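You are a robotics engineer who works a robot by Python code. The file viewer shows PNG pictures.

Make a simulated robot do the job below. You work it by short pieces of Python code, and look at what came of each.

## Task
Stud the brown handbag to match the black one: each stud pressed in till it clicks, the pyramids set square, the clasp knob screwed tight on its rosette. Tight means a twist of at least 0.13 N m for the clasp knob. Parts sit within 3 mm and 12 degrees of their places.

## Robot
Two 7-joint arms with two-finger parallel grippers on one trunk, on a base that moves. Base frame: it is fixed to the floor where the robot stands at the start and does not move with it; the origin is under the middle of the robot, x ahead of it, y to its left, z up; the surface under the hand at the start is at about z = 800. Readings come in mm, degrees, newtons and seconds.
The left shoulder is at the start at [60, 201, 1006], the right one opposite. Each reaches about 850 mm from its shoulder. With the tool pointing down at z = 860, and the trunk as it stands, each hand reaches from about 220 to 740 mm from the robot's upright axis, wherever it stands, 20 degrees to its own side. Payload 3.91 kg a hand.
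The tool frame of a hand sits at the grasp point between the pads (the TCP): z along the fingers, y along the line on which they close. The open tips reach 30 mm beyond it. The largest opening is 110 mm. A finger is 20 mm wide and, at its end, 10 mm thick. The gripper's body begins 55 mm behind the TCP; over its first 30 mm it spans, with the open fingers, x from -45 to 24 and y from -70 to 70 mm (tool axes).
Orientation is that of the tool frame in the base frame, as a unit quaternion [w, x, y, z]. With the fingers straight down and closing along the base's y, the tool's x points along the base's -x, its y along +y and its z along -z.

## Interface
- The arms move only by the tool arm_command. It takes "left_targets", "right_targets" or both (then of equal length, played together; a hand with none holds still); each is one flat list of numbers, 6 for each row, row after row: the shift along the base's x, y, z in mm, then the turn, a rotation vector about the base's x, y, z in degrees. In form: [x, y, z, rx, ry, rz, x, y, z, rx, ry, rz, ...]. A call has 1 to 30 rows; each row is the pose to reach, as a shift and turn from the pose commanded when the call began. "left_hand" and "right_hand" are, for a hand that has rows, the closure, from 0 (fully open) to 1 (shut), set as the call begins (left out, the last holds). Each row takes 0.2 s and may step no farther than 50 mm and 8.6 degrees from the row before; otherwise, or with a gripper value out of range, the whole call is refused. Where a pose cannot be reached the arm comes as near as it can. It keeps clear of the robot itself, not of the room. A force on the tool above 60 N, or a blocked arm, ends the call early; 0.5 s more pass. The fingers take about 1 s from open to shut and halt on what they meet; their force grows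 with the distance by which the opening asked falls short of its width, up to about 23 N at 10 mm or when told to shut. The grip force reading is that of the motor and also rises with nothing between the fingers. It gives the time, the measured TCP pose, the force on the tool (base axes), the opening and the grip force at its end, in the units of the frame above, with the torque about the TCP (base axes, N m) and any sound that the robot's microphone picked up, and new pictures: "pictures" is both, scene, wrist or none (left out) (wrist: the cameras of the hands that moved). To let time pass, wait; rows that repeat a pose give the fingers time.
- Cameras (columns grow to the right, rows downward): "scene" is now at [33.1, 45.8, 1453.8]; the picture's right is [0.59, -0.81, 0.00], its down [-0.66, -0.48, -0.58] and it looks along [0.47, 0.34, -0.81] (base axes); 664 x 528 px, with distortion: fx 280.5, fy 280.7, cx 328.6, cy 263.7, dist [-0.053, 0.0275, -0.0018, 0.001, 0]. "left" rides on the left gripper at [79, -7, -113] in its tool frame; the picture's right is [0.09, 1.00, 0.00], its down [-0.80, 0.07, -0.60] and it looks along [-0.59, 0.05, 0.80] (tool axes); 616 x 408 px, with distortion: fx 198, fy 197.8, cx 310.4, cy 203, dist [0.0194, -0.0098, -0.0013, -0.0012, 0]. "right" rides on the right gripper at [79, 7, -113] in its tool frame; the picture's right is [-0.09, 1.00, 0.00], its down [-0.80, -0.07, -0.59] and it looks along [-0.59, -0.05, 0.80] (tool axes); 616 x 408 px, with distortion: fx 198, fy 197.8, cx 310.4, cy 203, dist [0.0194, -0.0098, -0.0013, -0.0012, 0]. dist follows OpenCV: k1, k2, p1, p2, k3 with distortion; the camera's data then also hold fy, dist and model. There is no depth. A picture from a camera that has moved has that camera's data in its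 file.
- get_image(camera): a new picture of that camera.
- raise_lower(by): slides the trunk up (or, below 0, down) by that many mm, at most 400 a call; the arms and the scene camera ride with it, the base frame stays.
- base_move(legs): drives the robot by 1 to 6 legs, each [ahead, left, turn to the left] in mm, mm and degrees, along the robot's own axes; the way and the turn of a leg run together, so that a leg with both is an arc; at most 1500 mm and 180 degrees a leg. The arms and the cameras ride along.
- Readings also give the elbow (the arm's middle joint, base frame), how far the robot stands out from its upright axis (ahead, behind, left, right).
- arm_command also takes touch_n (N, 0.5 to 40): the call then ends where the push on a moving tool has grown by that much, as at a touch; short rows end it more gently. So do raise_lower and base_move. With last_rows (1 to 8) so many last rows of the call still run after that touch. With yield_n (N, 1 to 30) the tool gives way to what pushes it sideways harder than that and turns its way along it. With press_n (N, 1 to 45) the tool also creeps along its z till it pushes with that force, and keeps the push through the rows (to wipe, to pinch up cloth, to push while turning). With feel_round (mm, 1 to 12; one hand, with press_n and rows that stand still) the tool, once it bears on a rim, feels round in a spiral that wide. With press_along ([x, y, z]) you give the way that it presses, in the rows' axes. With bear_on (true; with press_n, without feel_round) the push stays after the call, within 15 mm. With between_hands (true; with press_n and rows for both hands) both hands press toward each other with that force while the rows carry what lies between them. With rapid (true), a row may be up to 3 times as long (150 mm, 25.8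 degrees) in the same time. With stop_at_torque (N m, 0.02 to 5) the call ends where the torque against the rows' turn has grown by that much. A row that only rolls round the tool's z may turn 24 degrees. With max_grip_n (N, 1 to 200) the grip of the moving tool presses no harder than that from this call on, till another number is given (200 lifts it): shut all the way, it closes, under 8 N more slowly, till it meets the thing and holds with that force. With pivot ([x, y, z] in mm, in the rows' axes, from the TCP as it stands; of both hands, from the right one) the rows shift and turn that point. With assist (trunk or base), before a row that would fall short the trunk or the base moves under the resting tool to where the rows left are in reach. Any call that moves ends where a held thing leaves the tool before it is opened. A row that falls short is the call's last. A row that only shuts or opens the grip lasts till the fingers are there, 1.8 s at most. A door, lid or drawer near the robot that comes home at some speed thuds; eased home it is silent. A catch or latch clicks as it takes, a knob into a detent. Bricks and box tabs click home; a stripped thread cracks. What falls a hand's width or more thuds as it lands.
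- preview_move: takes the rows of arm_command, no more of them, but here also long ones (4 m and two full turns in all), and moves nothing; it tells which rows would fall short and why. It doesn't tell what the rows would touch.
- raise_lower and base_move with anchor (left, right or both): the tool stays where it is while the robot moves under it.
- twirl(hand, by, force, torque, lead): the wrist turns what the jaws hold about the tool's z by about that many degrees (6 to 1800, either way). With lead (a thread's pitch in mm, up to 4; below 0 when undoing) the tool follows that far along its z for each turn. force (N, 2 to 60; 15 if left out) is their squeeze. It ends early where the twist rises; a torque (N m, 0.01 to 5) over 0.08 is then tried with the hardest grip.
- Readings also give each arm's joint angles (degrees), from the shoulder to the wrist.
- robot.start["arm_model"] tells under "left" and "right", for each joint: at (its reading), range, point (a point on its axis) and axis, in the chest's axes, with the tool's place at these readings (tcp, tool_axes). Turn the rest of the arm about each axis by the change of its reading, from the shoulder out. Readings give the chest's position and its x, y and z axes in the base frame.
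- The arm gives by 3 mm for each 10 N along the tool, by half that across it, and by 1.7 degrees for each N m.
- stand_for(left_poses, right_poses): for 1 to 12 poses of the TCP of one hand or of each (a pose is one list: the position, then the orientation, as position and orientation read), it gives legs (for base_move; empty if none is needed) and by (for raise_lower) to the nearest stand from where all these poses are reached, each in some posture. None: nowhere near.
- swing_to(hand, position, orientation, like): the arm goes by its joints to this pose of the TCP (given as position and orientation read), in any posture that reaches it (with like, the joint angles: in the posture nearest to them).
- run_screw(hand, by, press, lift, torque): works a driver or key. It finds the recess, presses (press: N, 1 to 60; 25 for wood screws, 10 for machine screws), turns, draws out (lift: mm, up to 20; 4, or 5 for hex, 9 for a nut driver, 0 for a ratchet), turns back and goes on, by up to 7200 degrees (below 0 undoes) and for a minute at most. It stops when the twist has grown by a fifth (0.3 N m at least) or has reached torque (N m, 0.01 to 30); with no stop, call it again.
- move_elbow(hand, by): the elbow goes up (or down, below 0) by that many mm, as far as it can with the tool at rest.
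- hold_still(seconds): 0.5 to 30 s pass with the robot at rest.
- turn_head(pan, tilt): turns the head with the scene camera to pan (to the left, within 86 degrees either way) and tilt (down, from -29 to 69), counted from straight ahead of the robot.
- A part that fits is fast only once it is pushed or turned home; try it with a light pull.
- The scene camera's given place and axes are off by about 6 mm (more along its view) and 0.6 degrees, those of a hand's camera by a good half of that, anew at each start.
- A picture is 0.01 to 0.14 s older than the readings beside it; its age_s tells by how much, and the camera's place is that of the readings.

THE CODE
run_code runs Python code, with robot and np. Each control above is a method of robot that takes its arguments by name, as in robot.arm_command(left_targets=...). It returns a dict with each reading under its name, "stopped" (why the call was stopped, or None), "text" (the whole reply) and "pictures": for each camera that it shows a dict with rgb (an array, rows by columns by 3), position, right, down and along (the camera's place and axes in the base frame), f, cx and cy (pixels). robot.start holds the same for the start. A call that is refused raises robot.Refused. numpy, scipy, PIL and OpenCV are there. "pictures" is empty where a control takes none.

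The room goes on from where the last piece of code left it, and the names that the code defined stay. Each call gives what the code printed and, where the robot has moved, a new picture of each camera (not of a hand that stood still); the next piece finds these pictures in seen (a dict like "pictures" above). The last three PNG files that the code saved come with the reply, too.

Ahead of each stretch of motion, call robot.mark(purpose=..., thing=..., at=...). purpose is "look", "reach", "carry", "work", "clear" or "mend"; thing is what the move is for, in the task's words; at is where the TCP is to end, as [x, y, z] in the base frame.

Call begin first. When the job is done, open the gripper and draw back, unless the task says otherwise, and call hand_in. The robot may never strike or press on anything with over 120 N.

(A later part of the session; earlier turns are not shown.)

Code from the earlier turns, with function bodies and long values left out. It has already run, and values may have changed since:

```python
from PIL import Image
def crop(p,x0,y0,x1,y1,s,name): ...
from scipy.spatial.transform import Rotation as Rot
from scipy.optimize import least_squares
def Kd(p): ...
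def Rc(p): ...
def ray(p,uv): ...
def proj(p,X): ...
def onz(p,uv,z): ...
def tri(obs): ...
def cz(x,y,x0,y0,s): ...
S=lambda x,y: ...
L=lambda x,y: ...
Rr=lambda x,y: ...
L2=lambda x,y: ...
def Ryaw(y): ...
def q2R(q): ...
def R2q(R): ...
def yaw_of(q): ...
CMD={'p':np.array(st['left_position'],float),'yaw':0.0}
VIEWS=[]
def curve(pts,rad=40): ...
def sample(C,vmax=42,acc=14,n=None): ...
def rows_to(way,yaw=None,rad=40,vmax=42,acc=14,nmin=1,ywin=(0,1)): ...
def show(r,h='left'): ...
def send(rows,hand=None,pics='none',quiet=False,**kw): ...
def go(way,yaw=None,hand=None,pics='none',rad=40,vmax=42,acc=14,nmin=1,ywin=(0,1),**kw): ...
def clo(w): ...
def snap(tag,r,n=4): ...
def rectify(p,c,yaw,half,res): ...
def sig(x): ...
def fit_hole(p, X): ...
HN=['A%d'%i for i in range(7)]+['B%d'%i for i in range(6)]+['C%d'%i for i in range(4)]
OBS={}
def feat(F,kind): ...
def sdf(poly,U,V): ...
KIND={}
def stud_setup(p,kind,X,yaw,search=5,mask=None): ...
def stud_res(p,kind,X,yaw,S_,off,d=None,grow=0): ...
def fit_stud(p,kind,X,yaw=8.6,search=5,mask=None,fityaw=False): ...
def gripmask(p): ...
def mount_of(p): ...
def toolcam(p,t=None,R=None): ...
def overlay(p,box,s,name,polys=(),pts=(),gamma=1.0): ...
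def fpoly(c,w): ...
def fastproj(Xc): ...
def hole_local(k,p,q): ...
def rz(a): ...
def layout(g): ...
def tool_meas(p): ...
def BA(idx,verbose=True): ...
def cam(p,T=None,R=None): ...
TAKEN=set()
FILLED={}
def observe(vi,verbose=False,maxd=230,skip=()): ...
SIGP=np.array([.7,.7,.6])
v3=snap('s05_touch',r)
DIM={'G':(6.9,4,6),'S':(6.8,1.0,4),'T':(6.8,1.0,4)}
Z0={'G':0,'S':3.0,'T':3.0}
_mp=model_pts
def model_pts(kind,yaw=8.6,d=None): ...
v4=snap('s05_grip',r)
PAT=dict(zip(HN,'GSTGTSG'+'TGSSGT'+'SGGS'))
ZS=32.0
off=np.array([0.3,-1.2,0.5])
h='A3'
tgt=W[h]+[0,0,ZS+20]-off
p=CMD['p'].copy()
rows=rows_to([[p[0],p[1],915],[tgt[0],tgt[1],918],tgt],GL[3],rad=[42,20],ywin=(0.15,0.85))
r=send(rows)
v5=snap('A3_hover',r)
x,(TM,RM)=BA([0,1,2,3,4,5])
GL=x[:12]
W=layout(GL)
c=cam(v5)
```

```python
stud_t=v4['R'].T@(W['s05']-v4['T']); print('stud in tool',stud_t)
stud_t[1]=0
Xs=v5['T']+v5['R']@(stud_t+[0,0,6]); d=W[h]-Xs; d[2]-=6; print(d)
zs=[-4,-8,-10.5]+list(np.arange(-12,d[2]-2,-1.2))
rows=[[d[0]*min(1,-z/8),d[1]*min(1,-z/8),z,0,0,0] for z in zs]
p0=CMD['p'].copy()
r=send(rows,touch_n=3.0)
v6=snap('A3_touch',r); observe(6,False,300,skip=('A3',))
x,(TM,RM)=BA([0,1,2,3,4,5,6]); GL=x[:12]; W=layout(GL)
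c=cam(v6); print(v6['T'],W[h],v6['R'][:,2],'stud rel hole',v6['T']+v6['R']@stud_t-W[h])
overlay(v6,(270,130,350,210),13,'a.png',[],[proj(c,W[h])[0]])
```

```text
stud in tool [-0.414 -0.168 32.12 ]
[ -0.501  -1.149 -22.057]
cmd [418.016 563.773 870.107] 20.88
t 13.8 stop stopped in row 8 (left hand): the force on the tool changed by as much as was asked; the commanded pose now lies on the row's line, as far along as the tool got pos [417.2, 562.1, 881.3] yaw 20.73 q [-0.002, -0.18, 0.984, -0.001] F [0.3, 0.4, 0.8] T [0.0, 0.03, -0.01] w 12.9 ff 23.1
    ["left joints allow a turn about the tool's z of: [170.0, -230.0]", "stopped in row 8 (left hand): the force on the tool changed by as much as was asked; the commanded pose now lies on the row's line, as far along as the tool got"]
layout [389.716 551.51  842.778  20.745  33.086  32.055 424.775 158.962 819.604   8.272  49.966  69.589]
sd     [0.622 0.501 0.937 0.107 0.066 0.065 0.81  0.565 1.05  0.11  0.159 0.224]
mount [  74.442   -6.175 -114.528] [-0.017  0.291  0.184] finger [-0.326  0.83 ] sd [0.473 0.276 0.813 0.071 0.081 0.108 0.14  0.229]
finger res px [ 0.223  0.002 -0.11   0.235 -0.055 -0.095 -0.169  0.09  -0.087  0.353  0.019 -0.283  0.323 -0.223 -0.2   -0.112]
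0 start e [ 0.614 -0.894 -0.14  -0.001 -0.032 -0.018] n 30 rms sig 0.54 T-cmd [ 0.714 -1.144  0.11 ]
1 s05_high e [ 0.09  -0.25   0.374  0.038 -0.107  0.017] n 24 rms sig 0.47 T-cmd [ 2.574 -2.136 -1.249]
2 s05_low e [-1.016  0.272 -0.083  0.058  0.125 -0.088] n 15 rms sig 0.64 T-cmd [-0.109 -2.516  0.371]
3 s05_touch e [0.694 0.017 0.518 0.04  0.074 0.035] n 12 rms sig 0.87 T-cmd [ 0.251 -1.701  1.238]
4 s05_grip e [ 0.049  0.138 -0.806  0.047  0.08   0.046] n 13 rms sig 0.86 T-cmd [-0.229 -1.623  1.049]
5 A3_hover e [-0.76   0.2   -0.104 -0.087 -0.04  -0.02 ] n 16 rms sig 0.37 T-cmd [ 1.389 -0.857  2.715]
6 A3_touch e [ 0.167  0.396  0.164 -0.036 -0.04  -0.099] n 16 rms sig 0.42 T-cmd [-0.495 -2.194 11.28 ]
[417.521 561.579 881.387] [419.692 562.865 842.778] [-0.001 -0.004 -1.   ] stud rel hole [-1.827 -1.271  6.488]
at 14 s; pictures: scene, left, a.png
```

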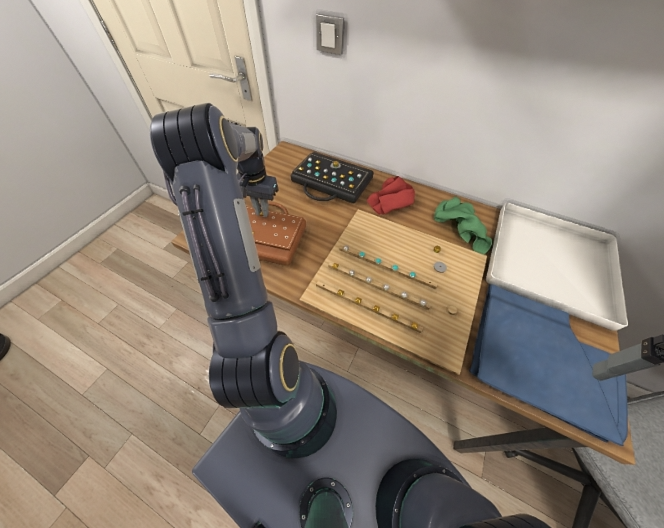

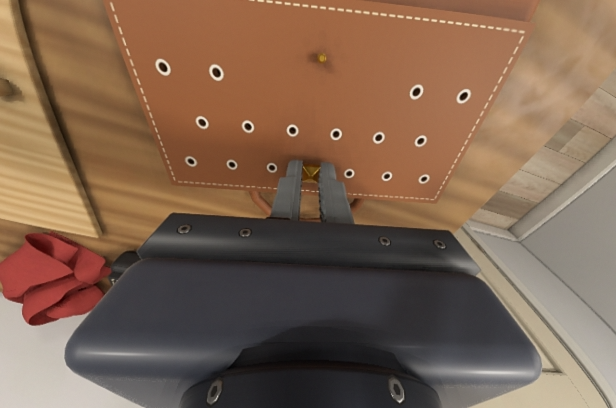

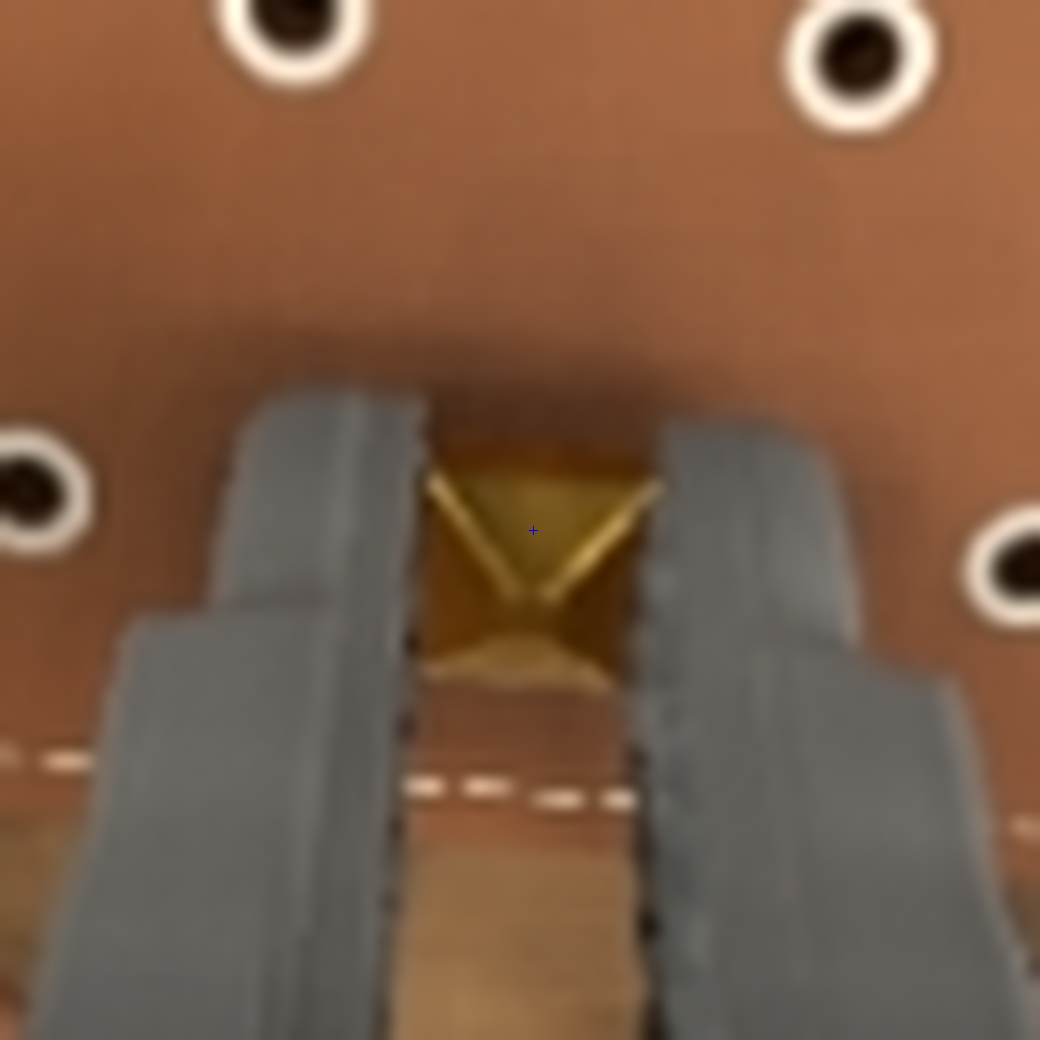

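```python
CMD['p'][2]=v6['T'][2]-1.1; v6['cmd']=CMD['p'].copy()
d=W[h]-(v6['T']+v6['R']@(stud_t+[0,0,6])); print(d)
robot.mark(purpose='carry',thing='gold pyramid stud',at=[float(a) for a in W[h]+[0,0,ZS]])
r=send([[d[0]*0.5,d[1]*0.5,0.8,0,0,0],[d[0],d[1],0.8,0,0,0],[d[0],d[1],0.6,0,0,0]])
def locate(p,skip=(),maxd=260,verbose=False,extra=None):
    vi=[i for i,q in enumerate(VIEWS) if q is p][0]
    observe(vi,verbose,maxd,skip); O=OBS[vi]; ks=list(O)
    t,Rt=tool_meas(p); X=np.array([W[k] for k in ks]).reshape(-1,3); uv=np.array([O[k] for k in ks]).reshape(-1,2)
    sg=np.array([0.1 if k in HN else (0.25 if KIND.get(k,'G')=='G' else 0.35) for k in ks])[:,None]
    def res(e):
        R2=Rot.from_rotvec(np.radians(e[3:])).as_matrix()@Rt
        return np.r_[e[:3]/SIGP,e[3:]/0.1,((fastproj((X-(t+e[:3]+R2@TM))@(R2@RM))-uv)/sg).ravel()]
    o=least_squares(res,np.zeros(6),loss='soft_l1',f_scale=2.0); e=o.x
    p['T']=t+e[:3]; p['R']=Rot.from_rotvec(np.radians(e[3:])).as_matrix()@Rt
    p['sd']=np.sqrt(np.diag(np.linalg.inv(o.jac.T@o.jac)))[:3]
    print('  loc',p['tag'],'T',p['T'],'T-cmd',p['T']-p['cmd'],'e',e,'n',len(ks),'rms %.2f'%np.sqrt(np.mean(o.fun[6:]**2) if ks else 0),'sd',p['sd'])
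v7=snap('A3_over',r); locate(v7,skip=('A3',))
print('stud rel hole',v7['T']+v7['R']@stud_t-W[h])
```

```text
[ 1.836  1.296 -0.488]
cmd [419.852 565.069 880.887] 20.88
t 14.4 stop None pos [420.1, 563.8, 883.1] yaw 20.73 q [-0.002, -0.18, 0.984, -0.001] F [-1.3, 0.1, 0.5] T [0.01, 0.02, 0.0] w 12.9 ff 22.9
    ["left joints allow a turn about the tool's z of: [170.0, -230.0]"]
  loc A3_over T [419.07  562.481 881.46 ] T-cmd [-0.782 -2.588  0.573] e [-0.983 -0.645 -0.194 -0.057 -0.077 -0.108] n 16 rms 0.42 sd [0.053 0.05  0.056]
stud rel hole [-0.284 -0.363  6.561]
at 14 s; pictures: scene
```

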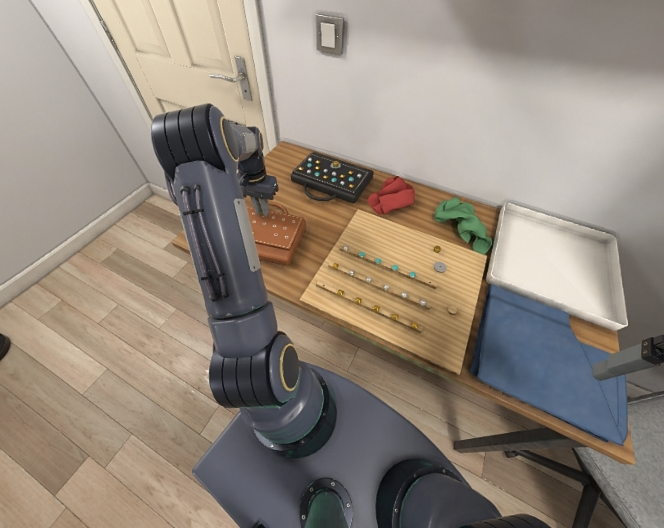

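```python
robot.mark(purpose='work',thing='gold pyramid stud',at=[float(a) for a in W[h]+[0,0,ZS]])
rows=[[0.2,0.25,z,0,0,0] for z in np.arange(-1,-10.1,-1.0)]
r=send(rows,touch_n=6.0)
v8=snap('A3_in',r); locate(v8,skip=('A3',))
print('stud rel hole',v8['T']+v8['R']@stud_t-W[h])
overlay(v8,(270,130,350,210),13,'a.png')
```

```text
cmd [420.052 565.319 870.887] 20.88
t 16.7 stop None pos [420.1, 565.9, 875.3] yaw 20.73 q [-0.002, -0.18, 0.984, -0.001] F [-0.6, -1.7, 4.7] T [-0.06, 0.08, 0.02] w 12.9 ff 23.2
    ["left joints allow a turn about the tool's z of: [170.0, -230.0]", 'heard: snap']
  loc A3_in T [419.423 562.773 874.973] T-cmd [-0.628 -2.546  4.086] e [-0.155 -1.407 -0.038 -0.062 -0.077 -0.21 ] n 16 rms 0.42 sd [0.044 0.044 0.053]
stud rel hole [ 0.033 -0.083  0.074]
at 17 s; pictures: scene, left, a.png
```

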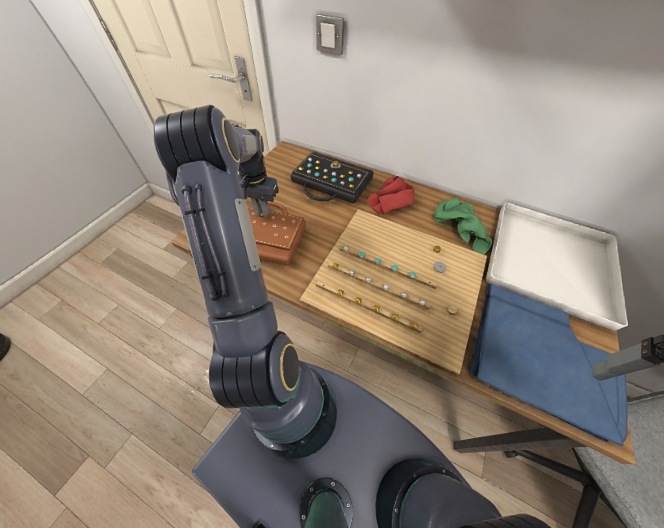

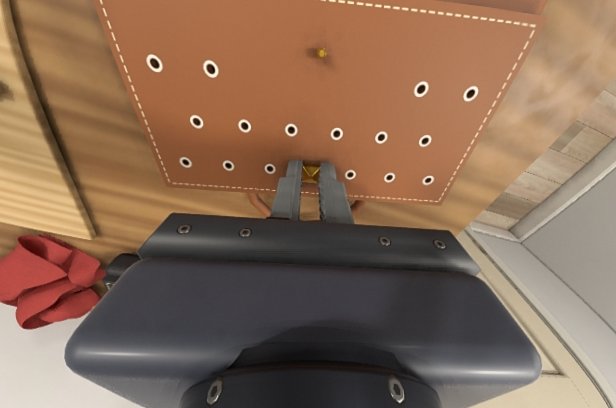

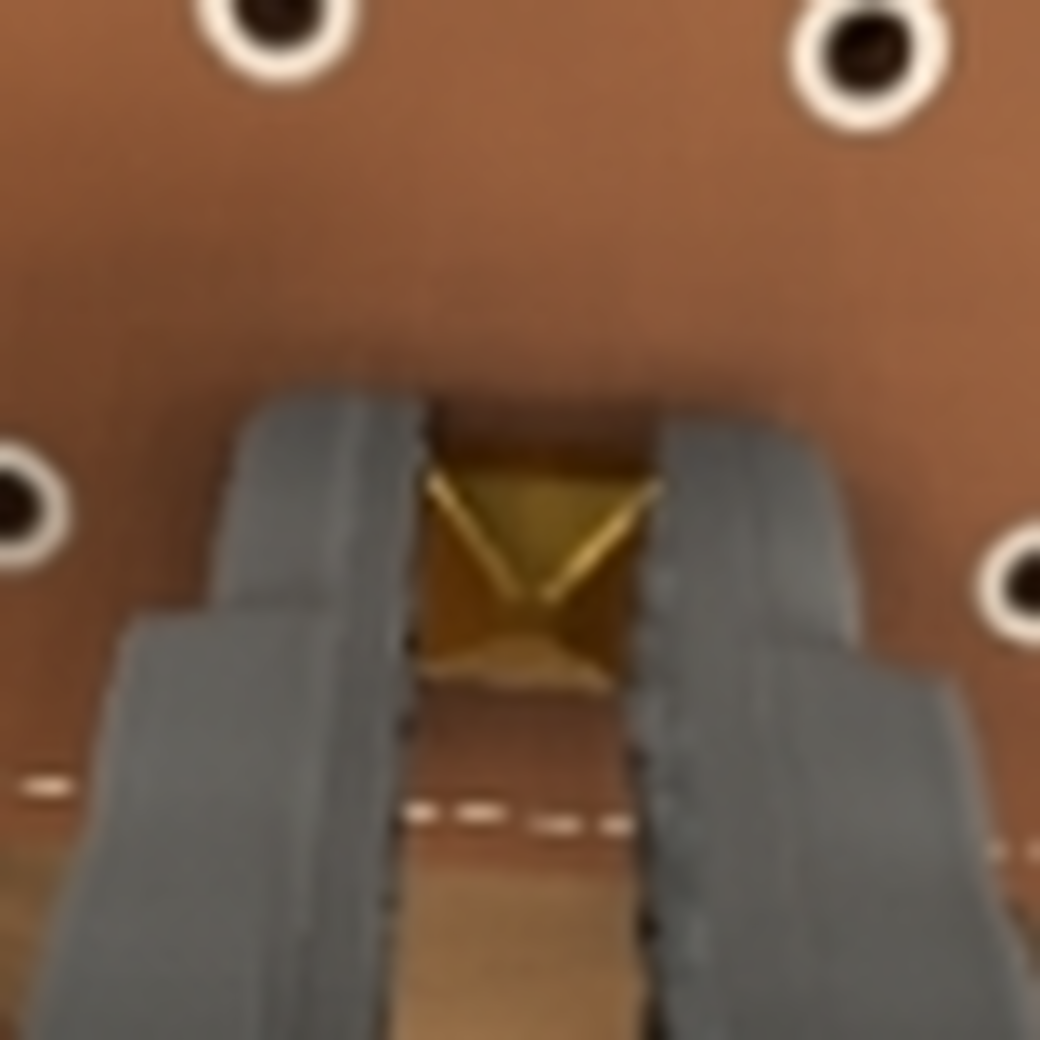

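```python
robot.mark(purpose='work',thing='gold pyramid stud (light pull)',at=[float(a) for a in W[h]+[0,0,ZS]])
r=send([[0,0,z,0,0,0] for z in (2,3.5,4.6,4.6,4.6)])
v9=snap('A3_pull',r); locate(v9,skip=('A3',))
print('stud rel hole',v9['T']+v9['R']@stud_t-W[h])
```

```text
cmd [420.052 565.319 875.487] 20.88
t 17.8 stop None pos [419.7, 565.7, 875.6] yaw 20.73 q [-0.002, -0.18, 0.984, -0.001] F [-0.6, -0.9, -4.5] T [0.0, -0.01, 0.04] w 12.9 ff 22.9
    ["left joints allow a turn about the tool's z of: [170.0, -230.0]"]
  loc A3_pull T [419.47  562.789 874.996] T-cmd [-0.582 -2.53  -0.492] e [ 0.283 -1.164 -0.296 -0.116 -0.029 -0.152] n 16 rms 0.42 sd [0.043 0.045 0.052]
stud rel hole [ 0.037 -0.103  0.096]
at 18 s; pictures: scene
```

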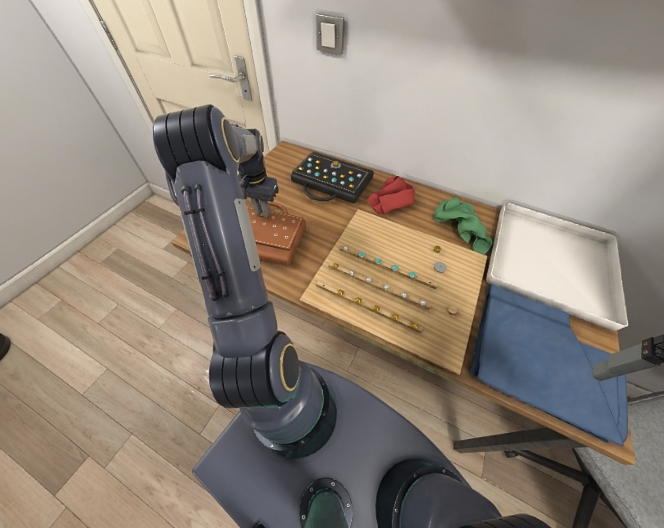

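```python
FILLED['A3']='G'
OFFB=np.array([-0.6,-2.45,1.7]); OFFS=np.array([-0.1,-1.9,0.9]); ZG=31.8; WOPEN=24
NAME={'G':'gold pyramid stud','S':'silver dome stud','T':'turquoise stud'}
TAIL=np.array([5,3.5,2.2,1.3])
def travel(way,yaw,rad,hand=None,tail=TAIL,**kw):
    way=[np.array(w,float) for w in way]; end=way[-1].copy(); way[-1]=end+[0,0,tail.sum()]
    rows=rows_to(way,yaw,rad=rad,ywin=(0.12,0.85))
    ex=np.repeat(rows[-1:],len(tail),0); ex[:,2]-=np.cumsum(tail)
    return send(np.vstack([rows,ex]),hand,**kw)
def release(w=WOPEN,thing='stud'):
    robot.mark(purpose='clear',thing=thing,at=[float(a) for a in CMD['p']+OFFB])
    return send([[0,0,0,0,0,0]],hand=clo(w),quiet=True)
def stud_meas(p,k):
    c=cam(p); o=fit_stud(c,KIND[k],W[k],GL[9],search=3,mask=p['mask'],fityaw=KIND[k]=='G')
    X=onz(c,o['uv'],W[k][2])[0]; print('  stud seen - lattice',X-W[k],'corr %.2f grow %.2f yaw %.1f'%(o['corr'],o['grow'],o['yaw'])); return X
def to_stud(k):
    tgt=W[k]+[0,0,ZG+0.3]-OFFS; p=CMD['p'].copy()
    robot.mark(purpose='reach',thing=NAME[KIND[k]],at=[float(a) for a in W[k]+[0,0,ZG]])
    r=travel([[p[0],p[1],908],[tgt[0],tgt[1],895],tgt],GL[9],[25,25])
    p=snap(k+'_at',r); locate(p,skip=(k,),maxd=300); stud_meas(p,k)
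    print('  stud in tool',p['R'].T@(W[k]-p['T'])); return p
release(thing='gold pyramid stud')
k='s15'; vv=to_stud(k)
overlay(vv,(270,130,350,210),10,'a.png')
```

```text
cmd [406.902 284.478 850.804] 8.27
t 23.2 stop None pos [406.6, 282.4, 851.7] yaw 8.02 q [0.001, -0.07, 0.998, 0.0] F [0.0, 0.4, 0.7] T [-0.03, 0.01, -0.02] w 24.2 ff 0.0
    ["left joints allow a turn about the tool's z of: [210.0, -230.0]"]
  loc s15_at T [406.886 281.886 850.662] T-cmd [-0.016 -2.592 -0.142] e [ 0.615 -0.327 -0.483  0.061 -0.1   -0.002] n 12 rms 0.92 sd [0.063 0.133 0.088]
  stud seen - lattice [0.13  0.117 0.   ] corr 0.78 grow 0.20 yaw 4.1
  stud in tool [ 0.08   0.654 31.059]
at 23 s; pictures: scene, left, a.png
```

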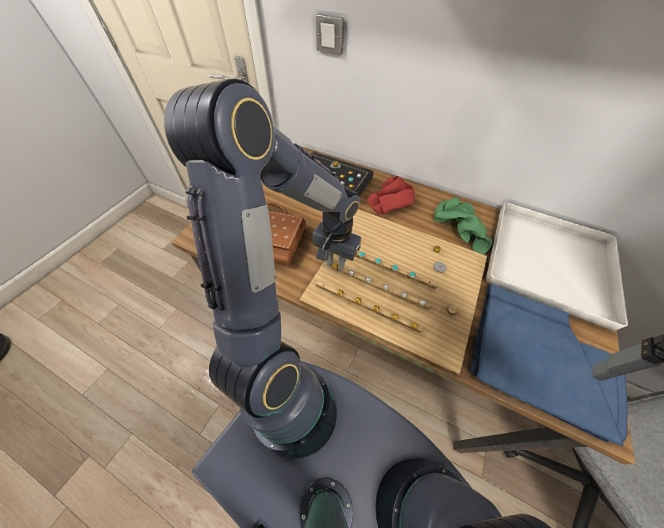

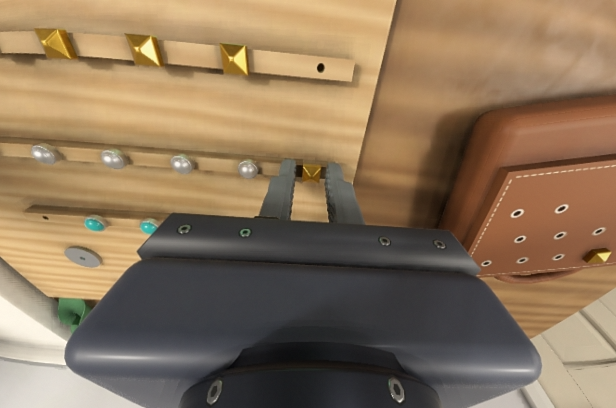

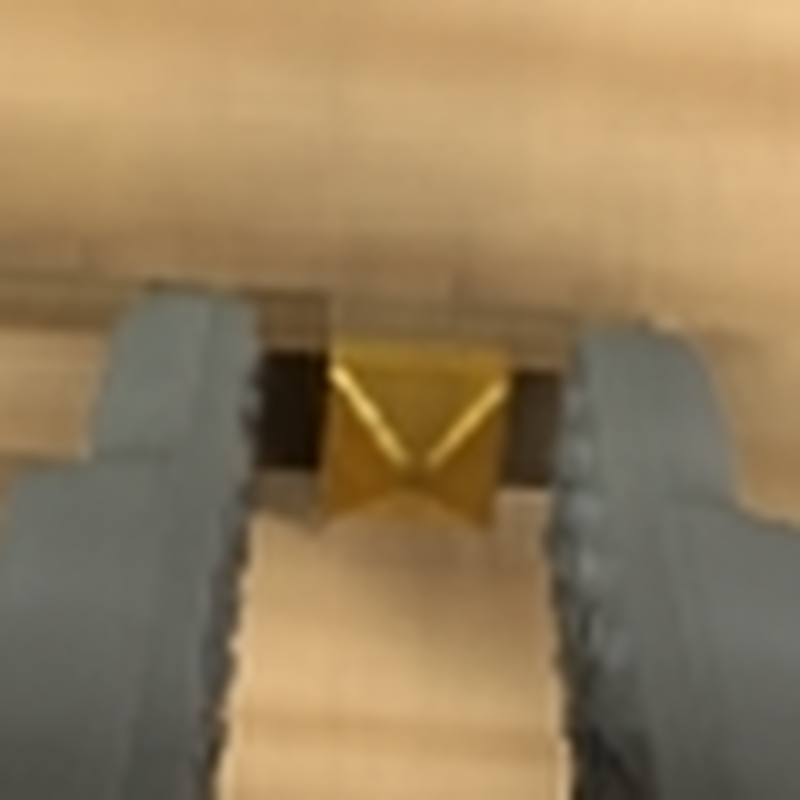

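```python
def fit_dot(p,X,r0=1.7):
    uv0=proj(p,X)[0]; Jm=np.array([proj(p,X+np.array(d))[0]-uv0 for d in ([1,0,0],[0,1,0])]).T
    Ji=np.linalg.inv(Jm); R=int(np.ceil(5*np.abs(Jm).sum(1).max()))+3
    u0,v0_=int(round(uv0[0])),int(round(uv0[1]))
    if u0-R<0 or v0_-R<0 or u0+R>=616 or v0_+R>=408: return None,9,None
    U,V=np.meshgrid(np.arange(u0-R,u0+R+1),np.arange(v0_-R,v0_+R+1)); I=p['F'][V,U].mean(-1)
    def model(c,ri):
        D=np.stack([U-c[0],V-c[1]],-1); W_=D@Ji.T; rr=np.linalg.norm(W_,axis=-1)+1e-6
        gm=np.linalg.norm((W_/rr[...,None])@Ji,axis=-1)+1e-6
        return sig((ri-rr)/gm/0.4),rr
    best=None
    for du in range(-3,4):
        for dv in range(-3,4):
            b,rr=model(uv0+[du+.01,dv+.01],r0); m=rr<4.2; sc=-np.corrcoef(b[m],I[m])[0,1]
            if best is None or sc>best[0]: best=(sc,uv0+[du+.01,dv+.01],m)
    m=best[2]
    def res(x):
        b,_=model(x[:2],x[2]); M=np.c_[np.ones(m.sum()),b[m]]
        return M@np.linalg.lstsq(M,I[m],rcond=None)[0]-I[m]
    o=least_squares(res,np.r_[best[1],r0],bounds=([-1e3,-1e3,1],[1e3,1e3,3]))
    return o.x[:2],np.std(o.fun)/np.std(I[m]),o.x[2:]
TAKEN.add('s20')
def observe(vi,verbose=False,maxd=230,skip=()):
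    p=VIEWS[vi]; p['mask']=gripmask(p); c=cam(p); O={}; SG={}
    p.setdefault('taken',set(TAKEN)); p.setdefault('filled',dict(FILLED))
    H_,W_=p['mask'].shape
    def clear(X,rad):
        uv=proj(c,X+np.array([[0,0,0],[rad,0,0],[-rad,0,0],[0,rad,0],[0,-rad,0]])); u=np.round(uv).astype(int)
        if ((X-c['position'])@c['along'])<20 or (u<3).any() or (u[:,0]>W_-4).any() or (u[:,1]>H_-4).any(): return False
        return not p['mask'][u[:,1],u[:,0]].any()
    for k in W:
        if k in skip or np.linalg.norm((W[k]-c['position'])[:2])>maxd: continue
        if k in HN:
            if k in p['filled'] or not clear(W[k],6.5): continue
            uv,q,d=fit_hole(c,W[k])
            if uv is None: continue
            if verbose: print(k,uv-proj(c,W[k])[0],round(q,2),d)
            if q<0.33: O[k]=uv; SG[k]=0.1
        elif k in p['taken']:
            if not clear(W[k],5): continue
            uv,q,d=fit_dot(c,W[k])
            if uv is None: continue
            if verbose: print(k,'dot',uv-proj(c,W[k])[0],round(q,2),d)
            if q<0.4: O[k]=uv; SG[k]=0.15
        elif k in KIND and clear(W[k]+[0,0,3],8):
            o=fit_stud(c,KIND[k],W[k],GL[9],search=4,mask=p['mask'])
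            if o is None: continue
            if verbose: print(k,o['uv']-proj(c,W[k])[0],{a:round(float(b),2) for a,b in o.items() if a!='uv'})
            if o['corr']>0.8: O[k]=o['uv']; SG[k]=0.3 if KIND[k]=='G' else 0.5
    OBS[vi]=O; p['sg']=SG
def locate(p,skip=(),maxd=260,verbose=False):
    vi=[i for i,q in enumerate(VIEWS) if q is p][0]
    observe(vi,verbose,maxd,skip); O=OBS[vi]; ks=list(O)
    t,Rt=tool_meas(p); X=np.array([W[k] for k in ks]).reshape(-1,3); uv=np.array([O[k] for k in ks]).reshape(-1,2)
    sg=np.array([p['sg'][k] for k in ks]).reshape(-1,1)
    def res(e):
        R2=Rot.from_rotvec(np.radians(e[3:])).as_matrix()@Rt
        return np.r_[e[:3]/SIGP,e[3:]/0.1,((fastproj((X-(t+e[:3]+R2@TM))@(R2@RM))-uv)/sg).ravel()]
    o=least_squares(res,np.zeros(6),loss='soft_l1',f_scale=2.0); e=o.x
    p['T']=t+e[:3]; p['R']=Rot.from_rotvec(np.radians(e[3:])).as_matrix()@Rt
    p['sd']=np.sqrt(np.diag(np.linalg.inv(o.jac.T@o.jac)))[:3]; p['rms']=np.sqrt(np.mean(o.fun[6:]**2)) if ks else 0
    print('  loc',p['tag'],'T',p['T'],'T-cmd',p['T']-p['cmd'],'e',e,'n',len(ks),'rms %.2f'%p['rms'],'sd',p['sd'])
locate(vv,skip=(k,),maxd=300,verbose=True)
def grip(k,p):
    s=p['R'].T@(W[k]-p['T']); d=W[k]+[0,0,ZG]-p['T']
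    if not(31.35<s[2]<32.5) or abs(s[1])>0.9 or abs(s[0])>1.8:
        print('  trim',d); send([[d[0],d[1],d[2],0,0,0]],quiet=True)
    r=send([[0,0,0,0,0,0]],hand=1.0)
    q=snap(k+'_grip',r); locate(q,skip=(k,),maxd=300)
    s=q['R'].T@(W[k]-q['T']); print('  held at',s); TAKEN.add(k)
    assert 11.5<r['left_width']<15 and r['left_finger_force']>18
    s[1]=0; return q,s
HOV=10.0
def to_hole(h,k,s):
    Rt=Ryaw(GL[3]).as_matrix(); tgt=W[h]-Rt@s+[0,0,HOV]-OFFB; p=CMD['p'].copy()
    robot.mark(purpose='carry',thing=NAME[KIND[k]],at=[float(a) for a in W[h]-Rt@s])
    r=travel([[p[0],p[1],912],[tgt[0],tgt[1],915],tgt],GL[3],[42,20])
    q=snap(h+'_over',r); locate(q,skip=(h,))
    e=q['T']+q['R']@(s+[0,0,6.5])-W[h]; print('  pin tip rel hole',e); return q,e
vg,s=grip(k,vv)
h='A6'; assert PAT[h]==KIND[k]
vo,e=to_hole(h,k,s)
a=overlay(vg,(280,145,340,200),10,None); b=overlay(vo,(280,145,340,200),10,None); Image.fromarray(np.hstack([a,b])).save('a.png')
```

```text
A0 [-0.038 -0.175] 0.25 [4.335 2.405]
A1 [-0.043 -0.094] 0.27 [4.606 2.243]
A2 [-0.043  0.041] 0.32 [4.597 2.369]
B0 [ 0.018 -0.036] 0.2 [4.336 2.429]
B1 [0.054 0.088] 0.24 [4.473 2.37 ]
C0 [0.057 0.002] 0.13 [4.351 2.446]
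C1 [0.029 0.07 ] 0.15 [4.37  2.452]
s02 [0.632 0.114] {'grow': -0.01, 'rms': 0.12, 'corr': 0.95, 'yaw': 8.27}
s03 [0.327 0.086] {'grow': 0.29, 'rms': 0.38, 'corr': 0.57, 'yaw': 8.27}
s04 [-0.035  0.113] {'grow': 0.26, 'rms': 0.27, 'corr': 0.77, 'yaw': 8.27}
s05 dot [-0.033 -0.549] 0.14 [2.208]
s11 [-0.618  0.196] {'grow': 0.15, 'rms': 0.08, 'corr': 0.95, 'yaw': 8.27}
s12 [-0.441  0.045] {'grow': 0.26, 'rms': 0.08, 'corr': 0.92, 'yaw': 8.27}
s13 [-0.338 -0.095] {'grow': 0.39, 'rms': 0.08, 'corr': 0.93, 'yaw': 8.27}
s14 [-0.257  0.018] {'grow': 0.75, 'rms': 0.08, 'corr': 0.89, 'yaw': 8.27}
s20 dot [ 0.888 -0.237] 0.21 [2.133]
s21 [-0.426  0.509] {'grow': 1.35, 'rms': 0.06, 'corr': 0.79, 'yaw': 8.27}
  loc s15_at T [406.844 281.929 850.835] T-cmd [-0.058 -2.55   0.031] e [ 0.573 -0.284 -0.31   0.004 -0.208 -0.017] n 14 rms 1.02 sd [0.055 0.076 0.062]
  trim [-0.042  0.65   0.569]
cmd [406.86  285.128 851.373] 8.27
t 24.5 stop None pos [407.5, 284.4, 852.2] yaw 8.02 q [0.001, -0.07, 0.998, 0.0] F [-0.6, 0.1, 0.3] T [0.0, 0.01, -0.01] w 13.1 ff 23.0
    ["left joints allow a turn about the tool's z of: [210.0, -230.0]"]
  loc s15_grip T [407.381 282.902 851.999] T-cmd [ 0.522 -2.226  0.627] e [-0.443 -0.853 -0.04   0.046 -0.152  0.021] n 15 rms 1.12 sd [0.058 0.078 0.063]
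  held at [ 0.741 -0.253 32.393]
cmd [385.826 658.399 883.471] 20.75
t 29.2 stop None pos [384.5, 657.0, 885.5] yaw 20.51 q [-0.001, -0.178, 0.984, -0.001] F [-0.9, 0.1, 0.1] T [0.01, 0.03, 0.03] w 13.1 ff 23.7
    ["left joints allow a turn about the tool's z of: [150.0, -230.0]"]
  loc A6_over T [384.128 656.752 885.526] T-cmd [-1.699 -1.647  2.055] e [ 0.425  0.365  0.474 -0.073 -0.064 -0.044] n 14 rms 0.28 sd [0.063 0.04  0.145]
  pin tip rel hole [-1.163  0.749  3.856]
at 29 s; pictures: scene, left, a.png
```

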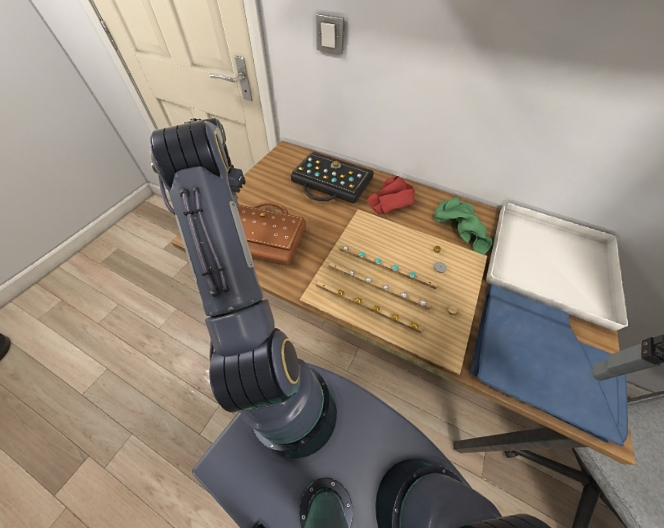

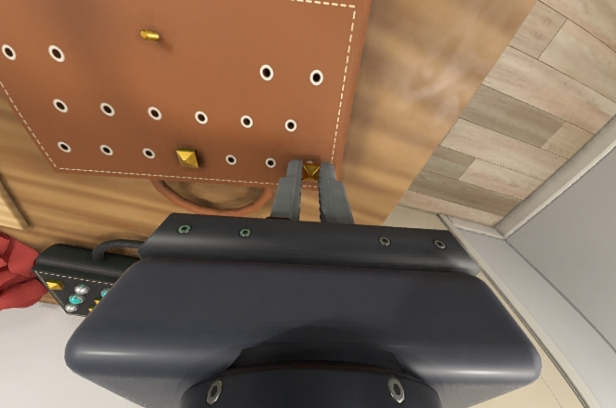

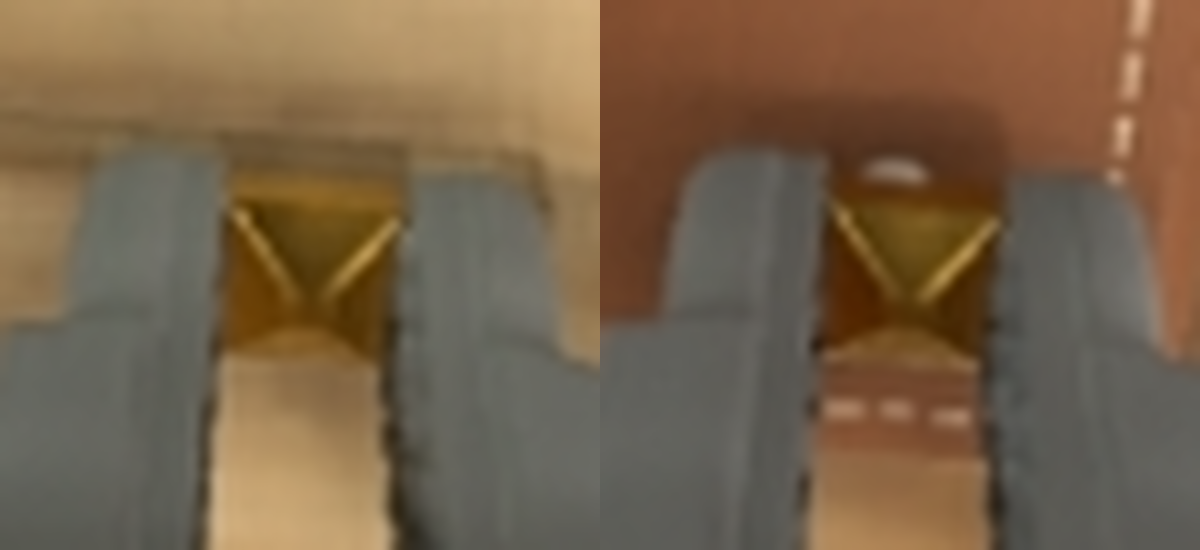

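```python
def press(h,k,s,e,over=3.6):
    robot.mark(purpose='work',thing=NAME[KIND[k]],at=[float(a) for a in W[h]+[0,0,s[2]]])
    depth=e[2]+6.5+over
    z0=max(e[2]-2.2,0.4)
    zs=[-z0*0.5,-z0]+list(np.linspace(-z0,-depth,int(np.ceil((depth-z0)/1.5))+1)[1:])
    rows=[[-e[0],-e[1],z,0,0,0] for z in zs]
    r=send(rows,touch_n=8.0)
    q=snap(h+'_in',r); locate(q,skip=(h,))
    rel=q['T']+q['R']@s-W[h]; heard='snap' in r['text'] or 'click' in r['text']
    if r['stopped']: CMD['p'][2]=q['T'][2]-1.1; q['cmd']=CMD['p'].copy()
    print('  head rel hole',rel,'snap',heard)
    ok=heard and abs(rel[2])<0.9
    if ok: FILLED[h]=KIND[k]
    return q,ok,rel
vi_,ok,rel=press(h,k,s,e)
```

```text
cmd [386.989 657.65  869.514] 20.75
t 32.1 stop stopped in row 11 (left hand): the force on the tool changed by as much as was asked; the commanded pose now lies on the row's line, as far along as the tool got pos [386.8, 658.0, 875.9] yaw 20.39 q [0.0, -0.177, 0.984, 0.0] F [-1.0, -0.7, 0.2] T [0.07, -0.03, -0.06] w 13.1 ff 23.0
    ["left joints allow a turn about the tool's z of: [150.0, -230.0]", 'heard: snap', "stopped in row 11 (left hand): the force on the tool changed by as much as was asked; the commanded pose now lies on the row's line, as far along as the tool got"]
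  loc A6_in T [385.035 655.789 875.27 ] T-cmd [-1.955 -1.861  5.756] e [-1.798 -0.964 -0.123 -0.008  0.04   0.301] n 14 rms 0.33 sd [0.053 0.033 0.129]
  head rel hole [-0.245 -0.214  0.101] snap True
at 32 s; pictures: scene, left
```

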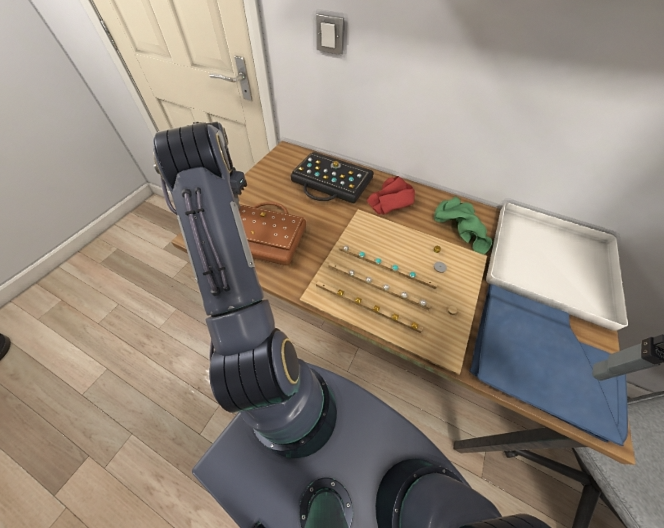

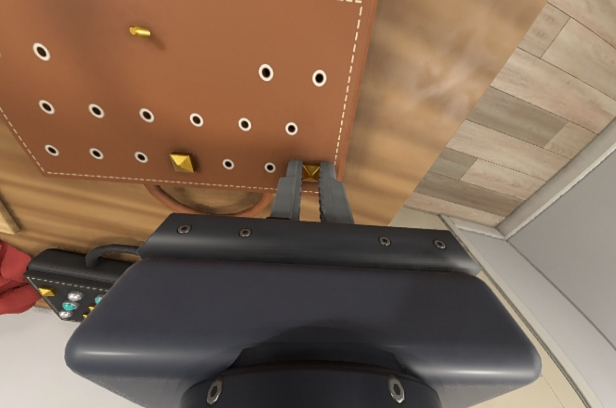

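```python
CMD['p'][2]=vi_['T'][2]-1.8
crop(vi_,15,235,135,330,9,'a.png')
# top view of the black bag from the scene camera
sc=dict(robot.get_image(camera='scene')['pictures']['scene']); sc['F']=np.mean([robot.get_image(camera='scene')['pictures']['scene']['rgb'] for i in range(8)],0)
c0=onz(sc,[334,175],840)[0]; print(c0)
im,*_=rectify(sc,c0,0,150,0.3); Image.fromarray(np.clip(im[::-1,::-1],0,255).astype(np.uint8)).save('b.png')
OFFS=np.array([0.1,-2.3,0.3])
release(thing='gold pyramid stud')
k='s04'; vv=to_stud(k)
vi=len(VIEWS)-1
c=cam(vv)
for kk,uv in OBS[vi].items(): print(kk,onz(c,uv,W[kk][2])[0]-W[kk])
```

```text
[705.722 509.248 840.   ]
cmd [345.026 225.42  851.404] 8.27
t 37.6 stop None pos [344.8, 224.4, 853.8] yaw 8.26 q [-0.001, -0.072, 0.997, 0.0] F [0.0, -0.6, -0.4] T [-0.01, -0.01, -0.03] w 24.2 ff 0.1
    ["left joints allow a turn about the tool's z of: [240.0, -230.0]"]
  loc s04_at T [344.126 222.88  852.399] T-cmd [-0.901 -2.54   0.995] e [-0.02  -0.393 -0.45  -0.01   0.092 -0.009] n 8 rms 0.77 sd [0.086 0.113 0.106]
  stud seen - lattice [-0.134 -0.183  0.   ] corr 0.79 grow 0.13 yaw 9.7
  stud in tool [-1.162  0.12  32.79 ]
C0 [-0.081  0.082  0.   ]
C1 [0.143 0.018 0.   ]
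s00 [0.094 0.004 0.   ]
s01 [0.039 0.041 0.   ]
s02 [-0.016  0.044  0.   ]
s03 [-0.079  0.026  0.   ]
s05 [-0.134 -0.085  0.   ]
s10 [ 1.253 -0.959  0.   ]
at 38 s; pictures: scene, left, a.png, b.png
```

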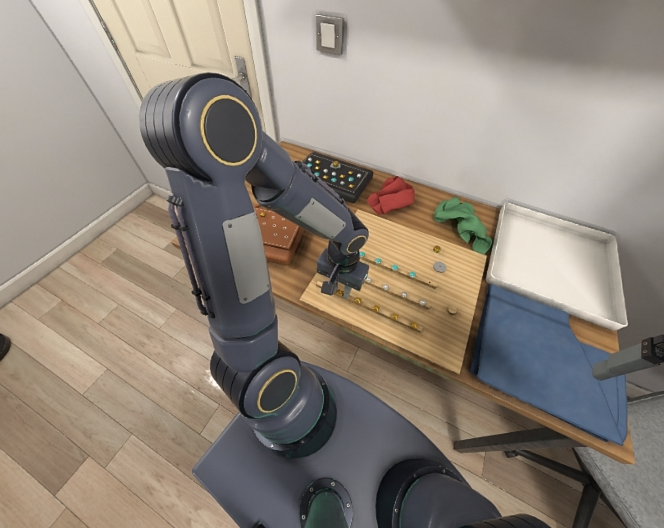

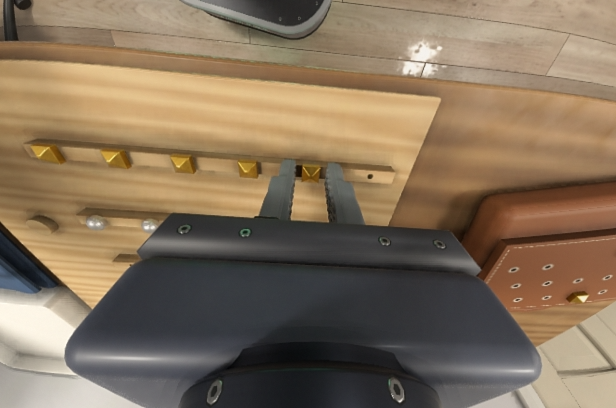

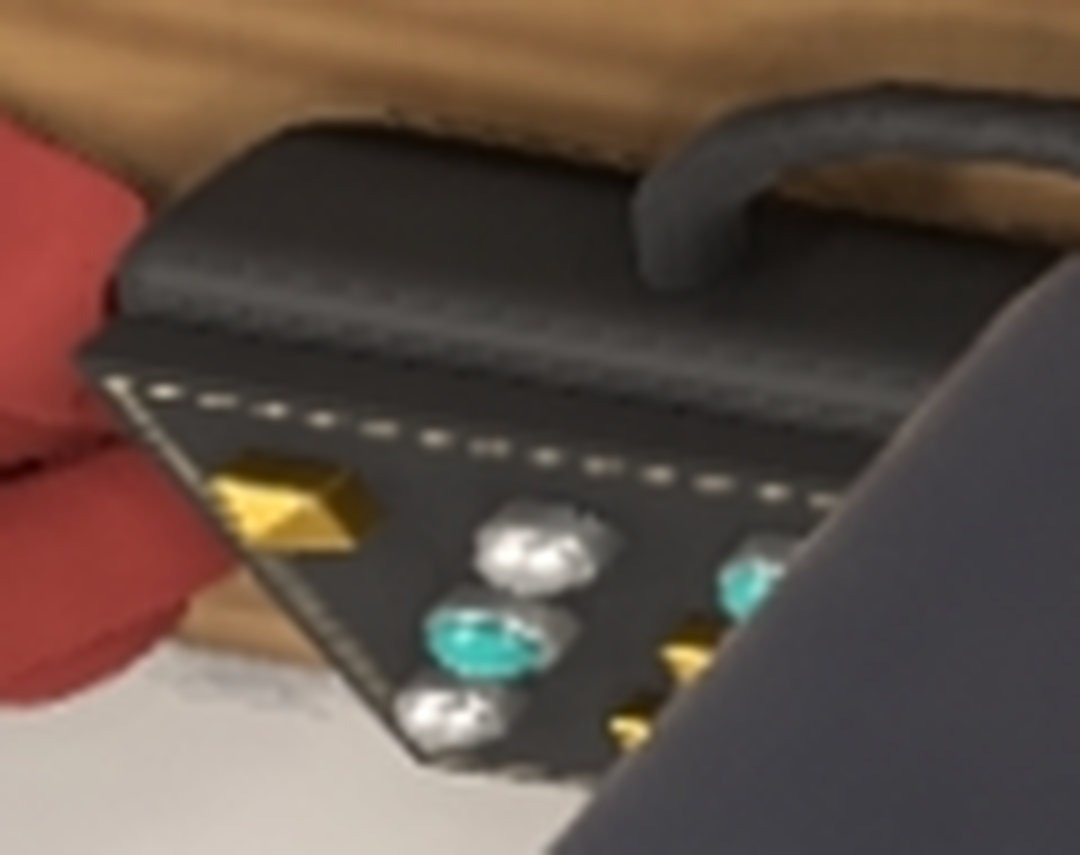

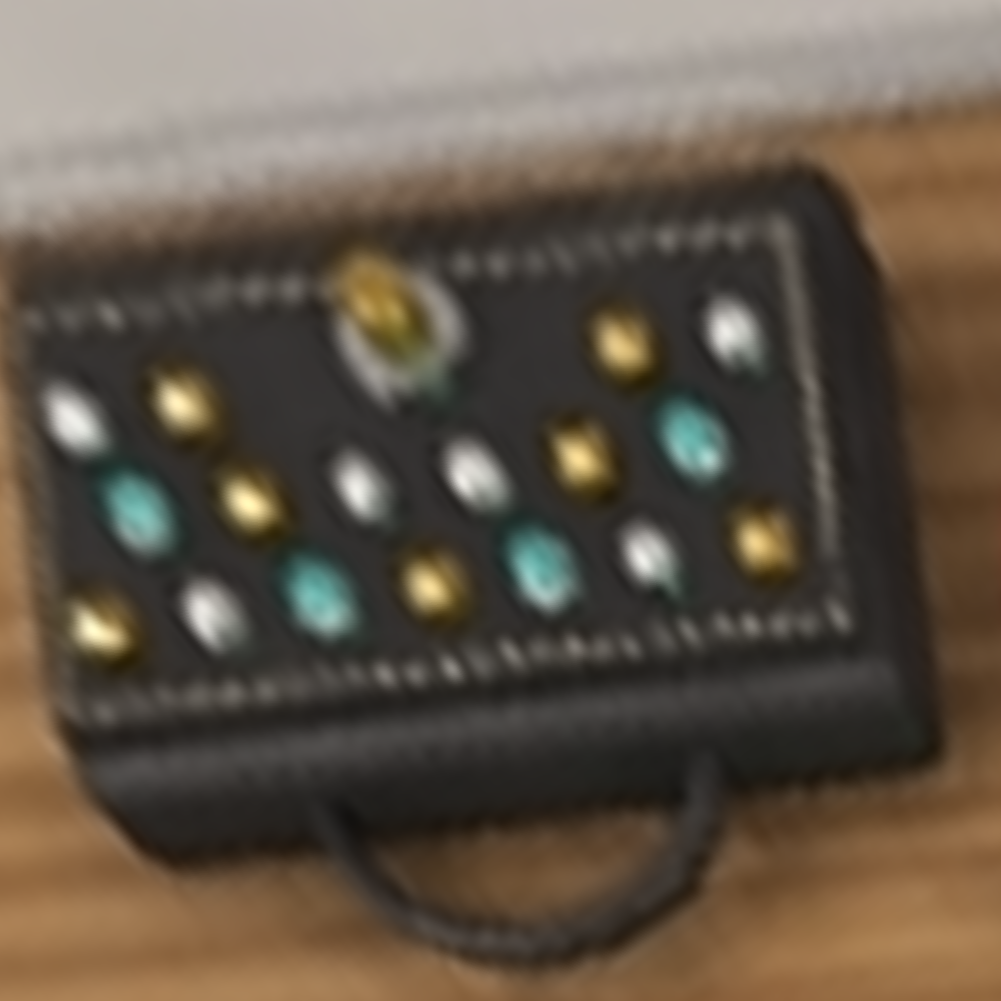

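```python
def press(h,k,s,e,over=3.0):
    robot.mark(purpose='work',thing=NAME[KIND[k]],at=[float(a) for a in W[h]+[0,0,s[2]]])
    depth=e[2]+6.5+over
    z0=max(e[2]-2.2,0.4)
    zs=[-z0*0.5,-z0]+list(np.linspace(-z0,-depth,int(np.ceil((depth-z0)/1.6))+1)[1:])
    rows=[[-e[0],-e[1],z,0,0,0] for z in zs]
    r=send(rows,touch_n=11.0)
    q=snap(h+'_in',r); locate(q,skip=(h,))
    rel=q['T']+q['R']@s-W[h]; heard='snap' in r['text'] or 'click' in r['text']
    if r['stopped']: CMD['p'][2]=q['T'][2]-1.8; q['cmd']=CMD['p'].copy()
    print('  head rel hole',rel,'snap',heard)
    ok=heard and abs(rel[2])<0.9
    if ok: FILLED[h]=KIND[k]
    return q,ok,rel
def show(r,h='left'):
    ex=[l for l in r['text'].split('\n') if not any(l.startswith(k) for k in ('time','left_','right_','trunk travel','robot x','stands out','chest','head pan','left joints','right joints'))]
    print('  t',r['time'],'pos',r[h+'_position'],'yaw %.2f'%yaw_of(r[h+'_orientation']),'F',r[h+'_wrist_force'],'T',r[h+'_torque'],'w',r[h+'_width'],'ff',r[h+'_finger_force'],ex or '')
def strip(vs,name='a.png',box=(280,145,340,200),s=7):
    Image.fromarray(np.hstack([overlay(x,box,s,None) for x in vs])).save(name)
def cycle(k,h,vv):
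    assert PAT[h]==KIND[k] and h not in FILLED
    vg,s=grip(k,vv); vo,e=to_hole(h,k,s)
    globals().update(vg=vg,s=s,vo=vo,e=e)
    assert np.hypot(e[0],e[1])<3.5 and e[2]>1.0 and vo['rms']<1.5
    vi_,ok,rel=press(h,k,s,e); globals().update(vi_=vi_,rel=rel)
    strip([vg,vo,vi_]); return ok
OFFB=np.array([-0.9,-2.2,1.9])
ok=cycle('s04','B4',vv)
if ok:
    release(thing='gold pyramid stud'); vv=to_stud('s03')
```

```text
trim [ 1.001  0.24  -0.995]
cmd [346.027 225.659 850.409] 8.27
  t 38.8 pos [346.7, 224.3, 852.0] yaw 8.26 F [0.5, 0.6, 2.3] T [0.02, 0.03, 0.01] w 12.9 ff 23.2 
  loc s04_grip T [345.7   223.672 851.806] T-cmd [-0.328 -1.987  1.397] e [-0.541 -0.159 -0.397 -0.051  0.098 -0.027] n 9 rms 0.84 sd [0.087 0.113 0.107]
  held at [ 0.461 -0.49  32.205]
cmd [373.467 600.284 883.083] 20.75
  t 43.3 pos [374.4, 600.3, 884.8] yaw 20.73 F [1.2, 0.4, 0.1] T [-0.01, 0.01, 0.03] w 12.9 ff 23.2 
  loc B4_over T [372.311 597.591 883.977] T-cmd [-1.156 -2.694  0.895] e [-1.957 -1.839 -0.057 -0.171 -0.017  0.293] n 12 rms 0.27 sd [0.064 0.075 0.113]
  pin tip rel hole [-0.223 -0.693  2.496]
cmd [373.691 600.977 871.087] 20.75
  t 45.5 pos [374.3, 599.5, 875.9] yaw 20.73 F [0.1, -1.3, 5.1] T [-0.02, 0.04, -0.02] w 12.9 ff 23.3 ['heard: snap']
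  loc B4_in T [372.5   598.248 874.961] T-cmd [-1.191 -2.729  3.874] e [-1.672 -0.3    0.139 -0.093 -0.104  0.272] n 12 rms 0.26 sd [0.055 0.059 0.1  ]
  head rel hole [-0.083  0.014 -0.02 ] snap True
cmd [352.216 175.973 851.404] 8.27
  t 51.5 pos [352.7, 174.0, 853.6] yaw 8.38 F [-0.3, 0.5, 0.3] T [0.03, 0.02, 0.02] w 24.0 ff 0.0 
  loc s03_at T [352.324 172.923 851.961] T-cmd [ 0.109 -3.05   0.557] e [-0.432 -0.733 -1.029 -0.006  0.04  -0.051] n 6 rms 0.60 sd [0.102 0.141 0.137]
  stud seen - lattice [-0.031  0.168  0.   ] corr 0.78 grow 0.17 yaw 5.1
  stud in tool [-0.131  0.733 32.357]
at 52 s; pictures: scene, left, a.png
```

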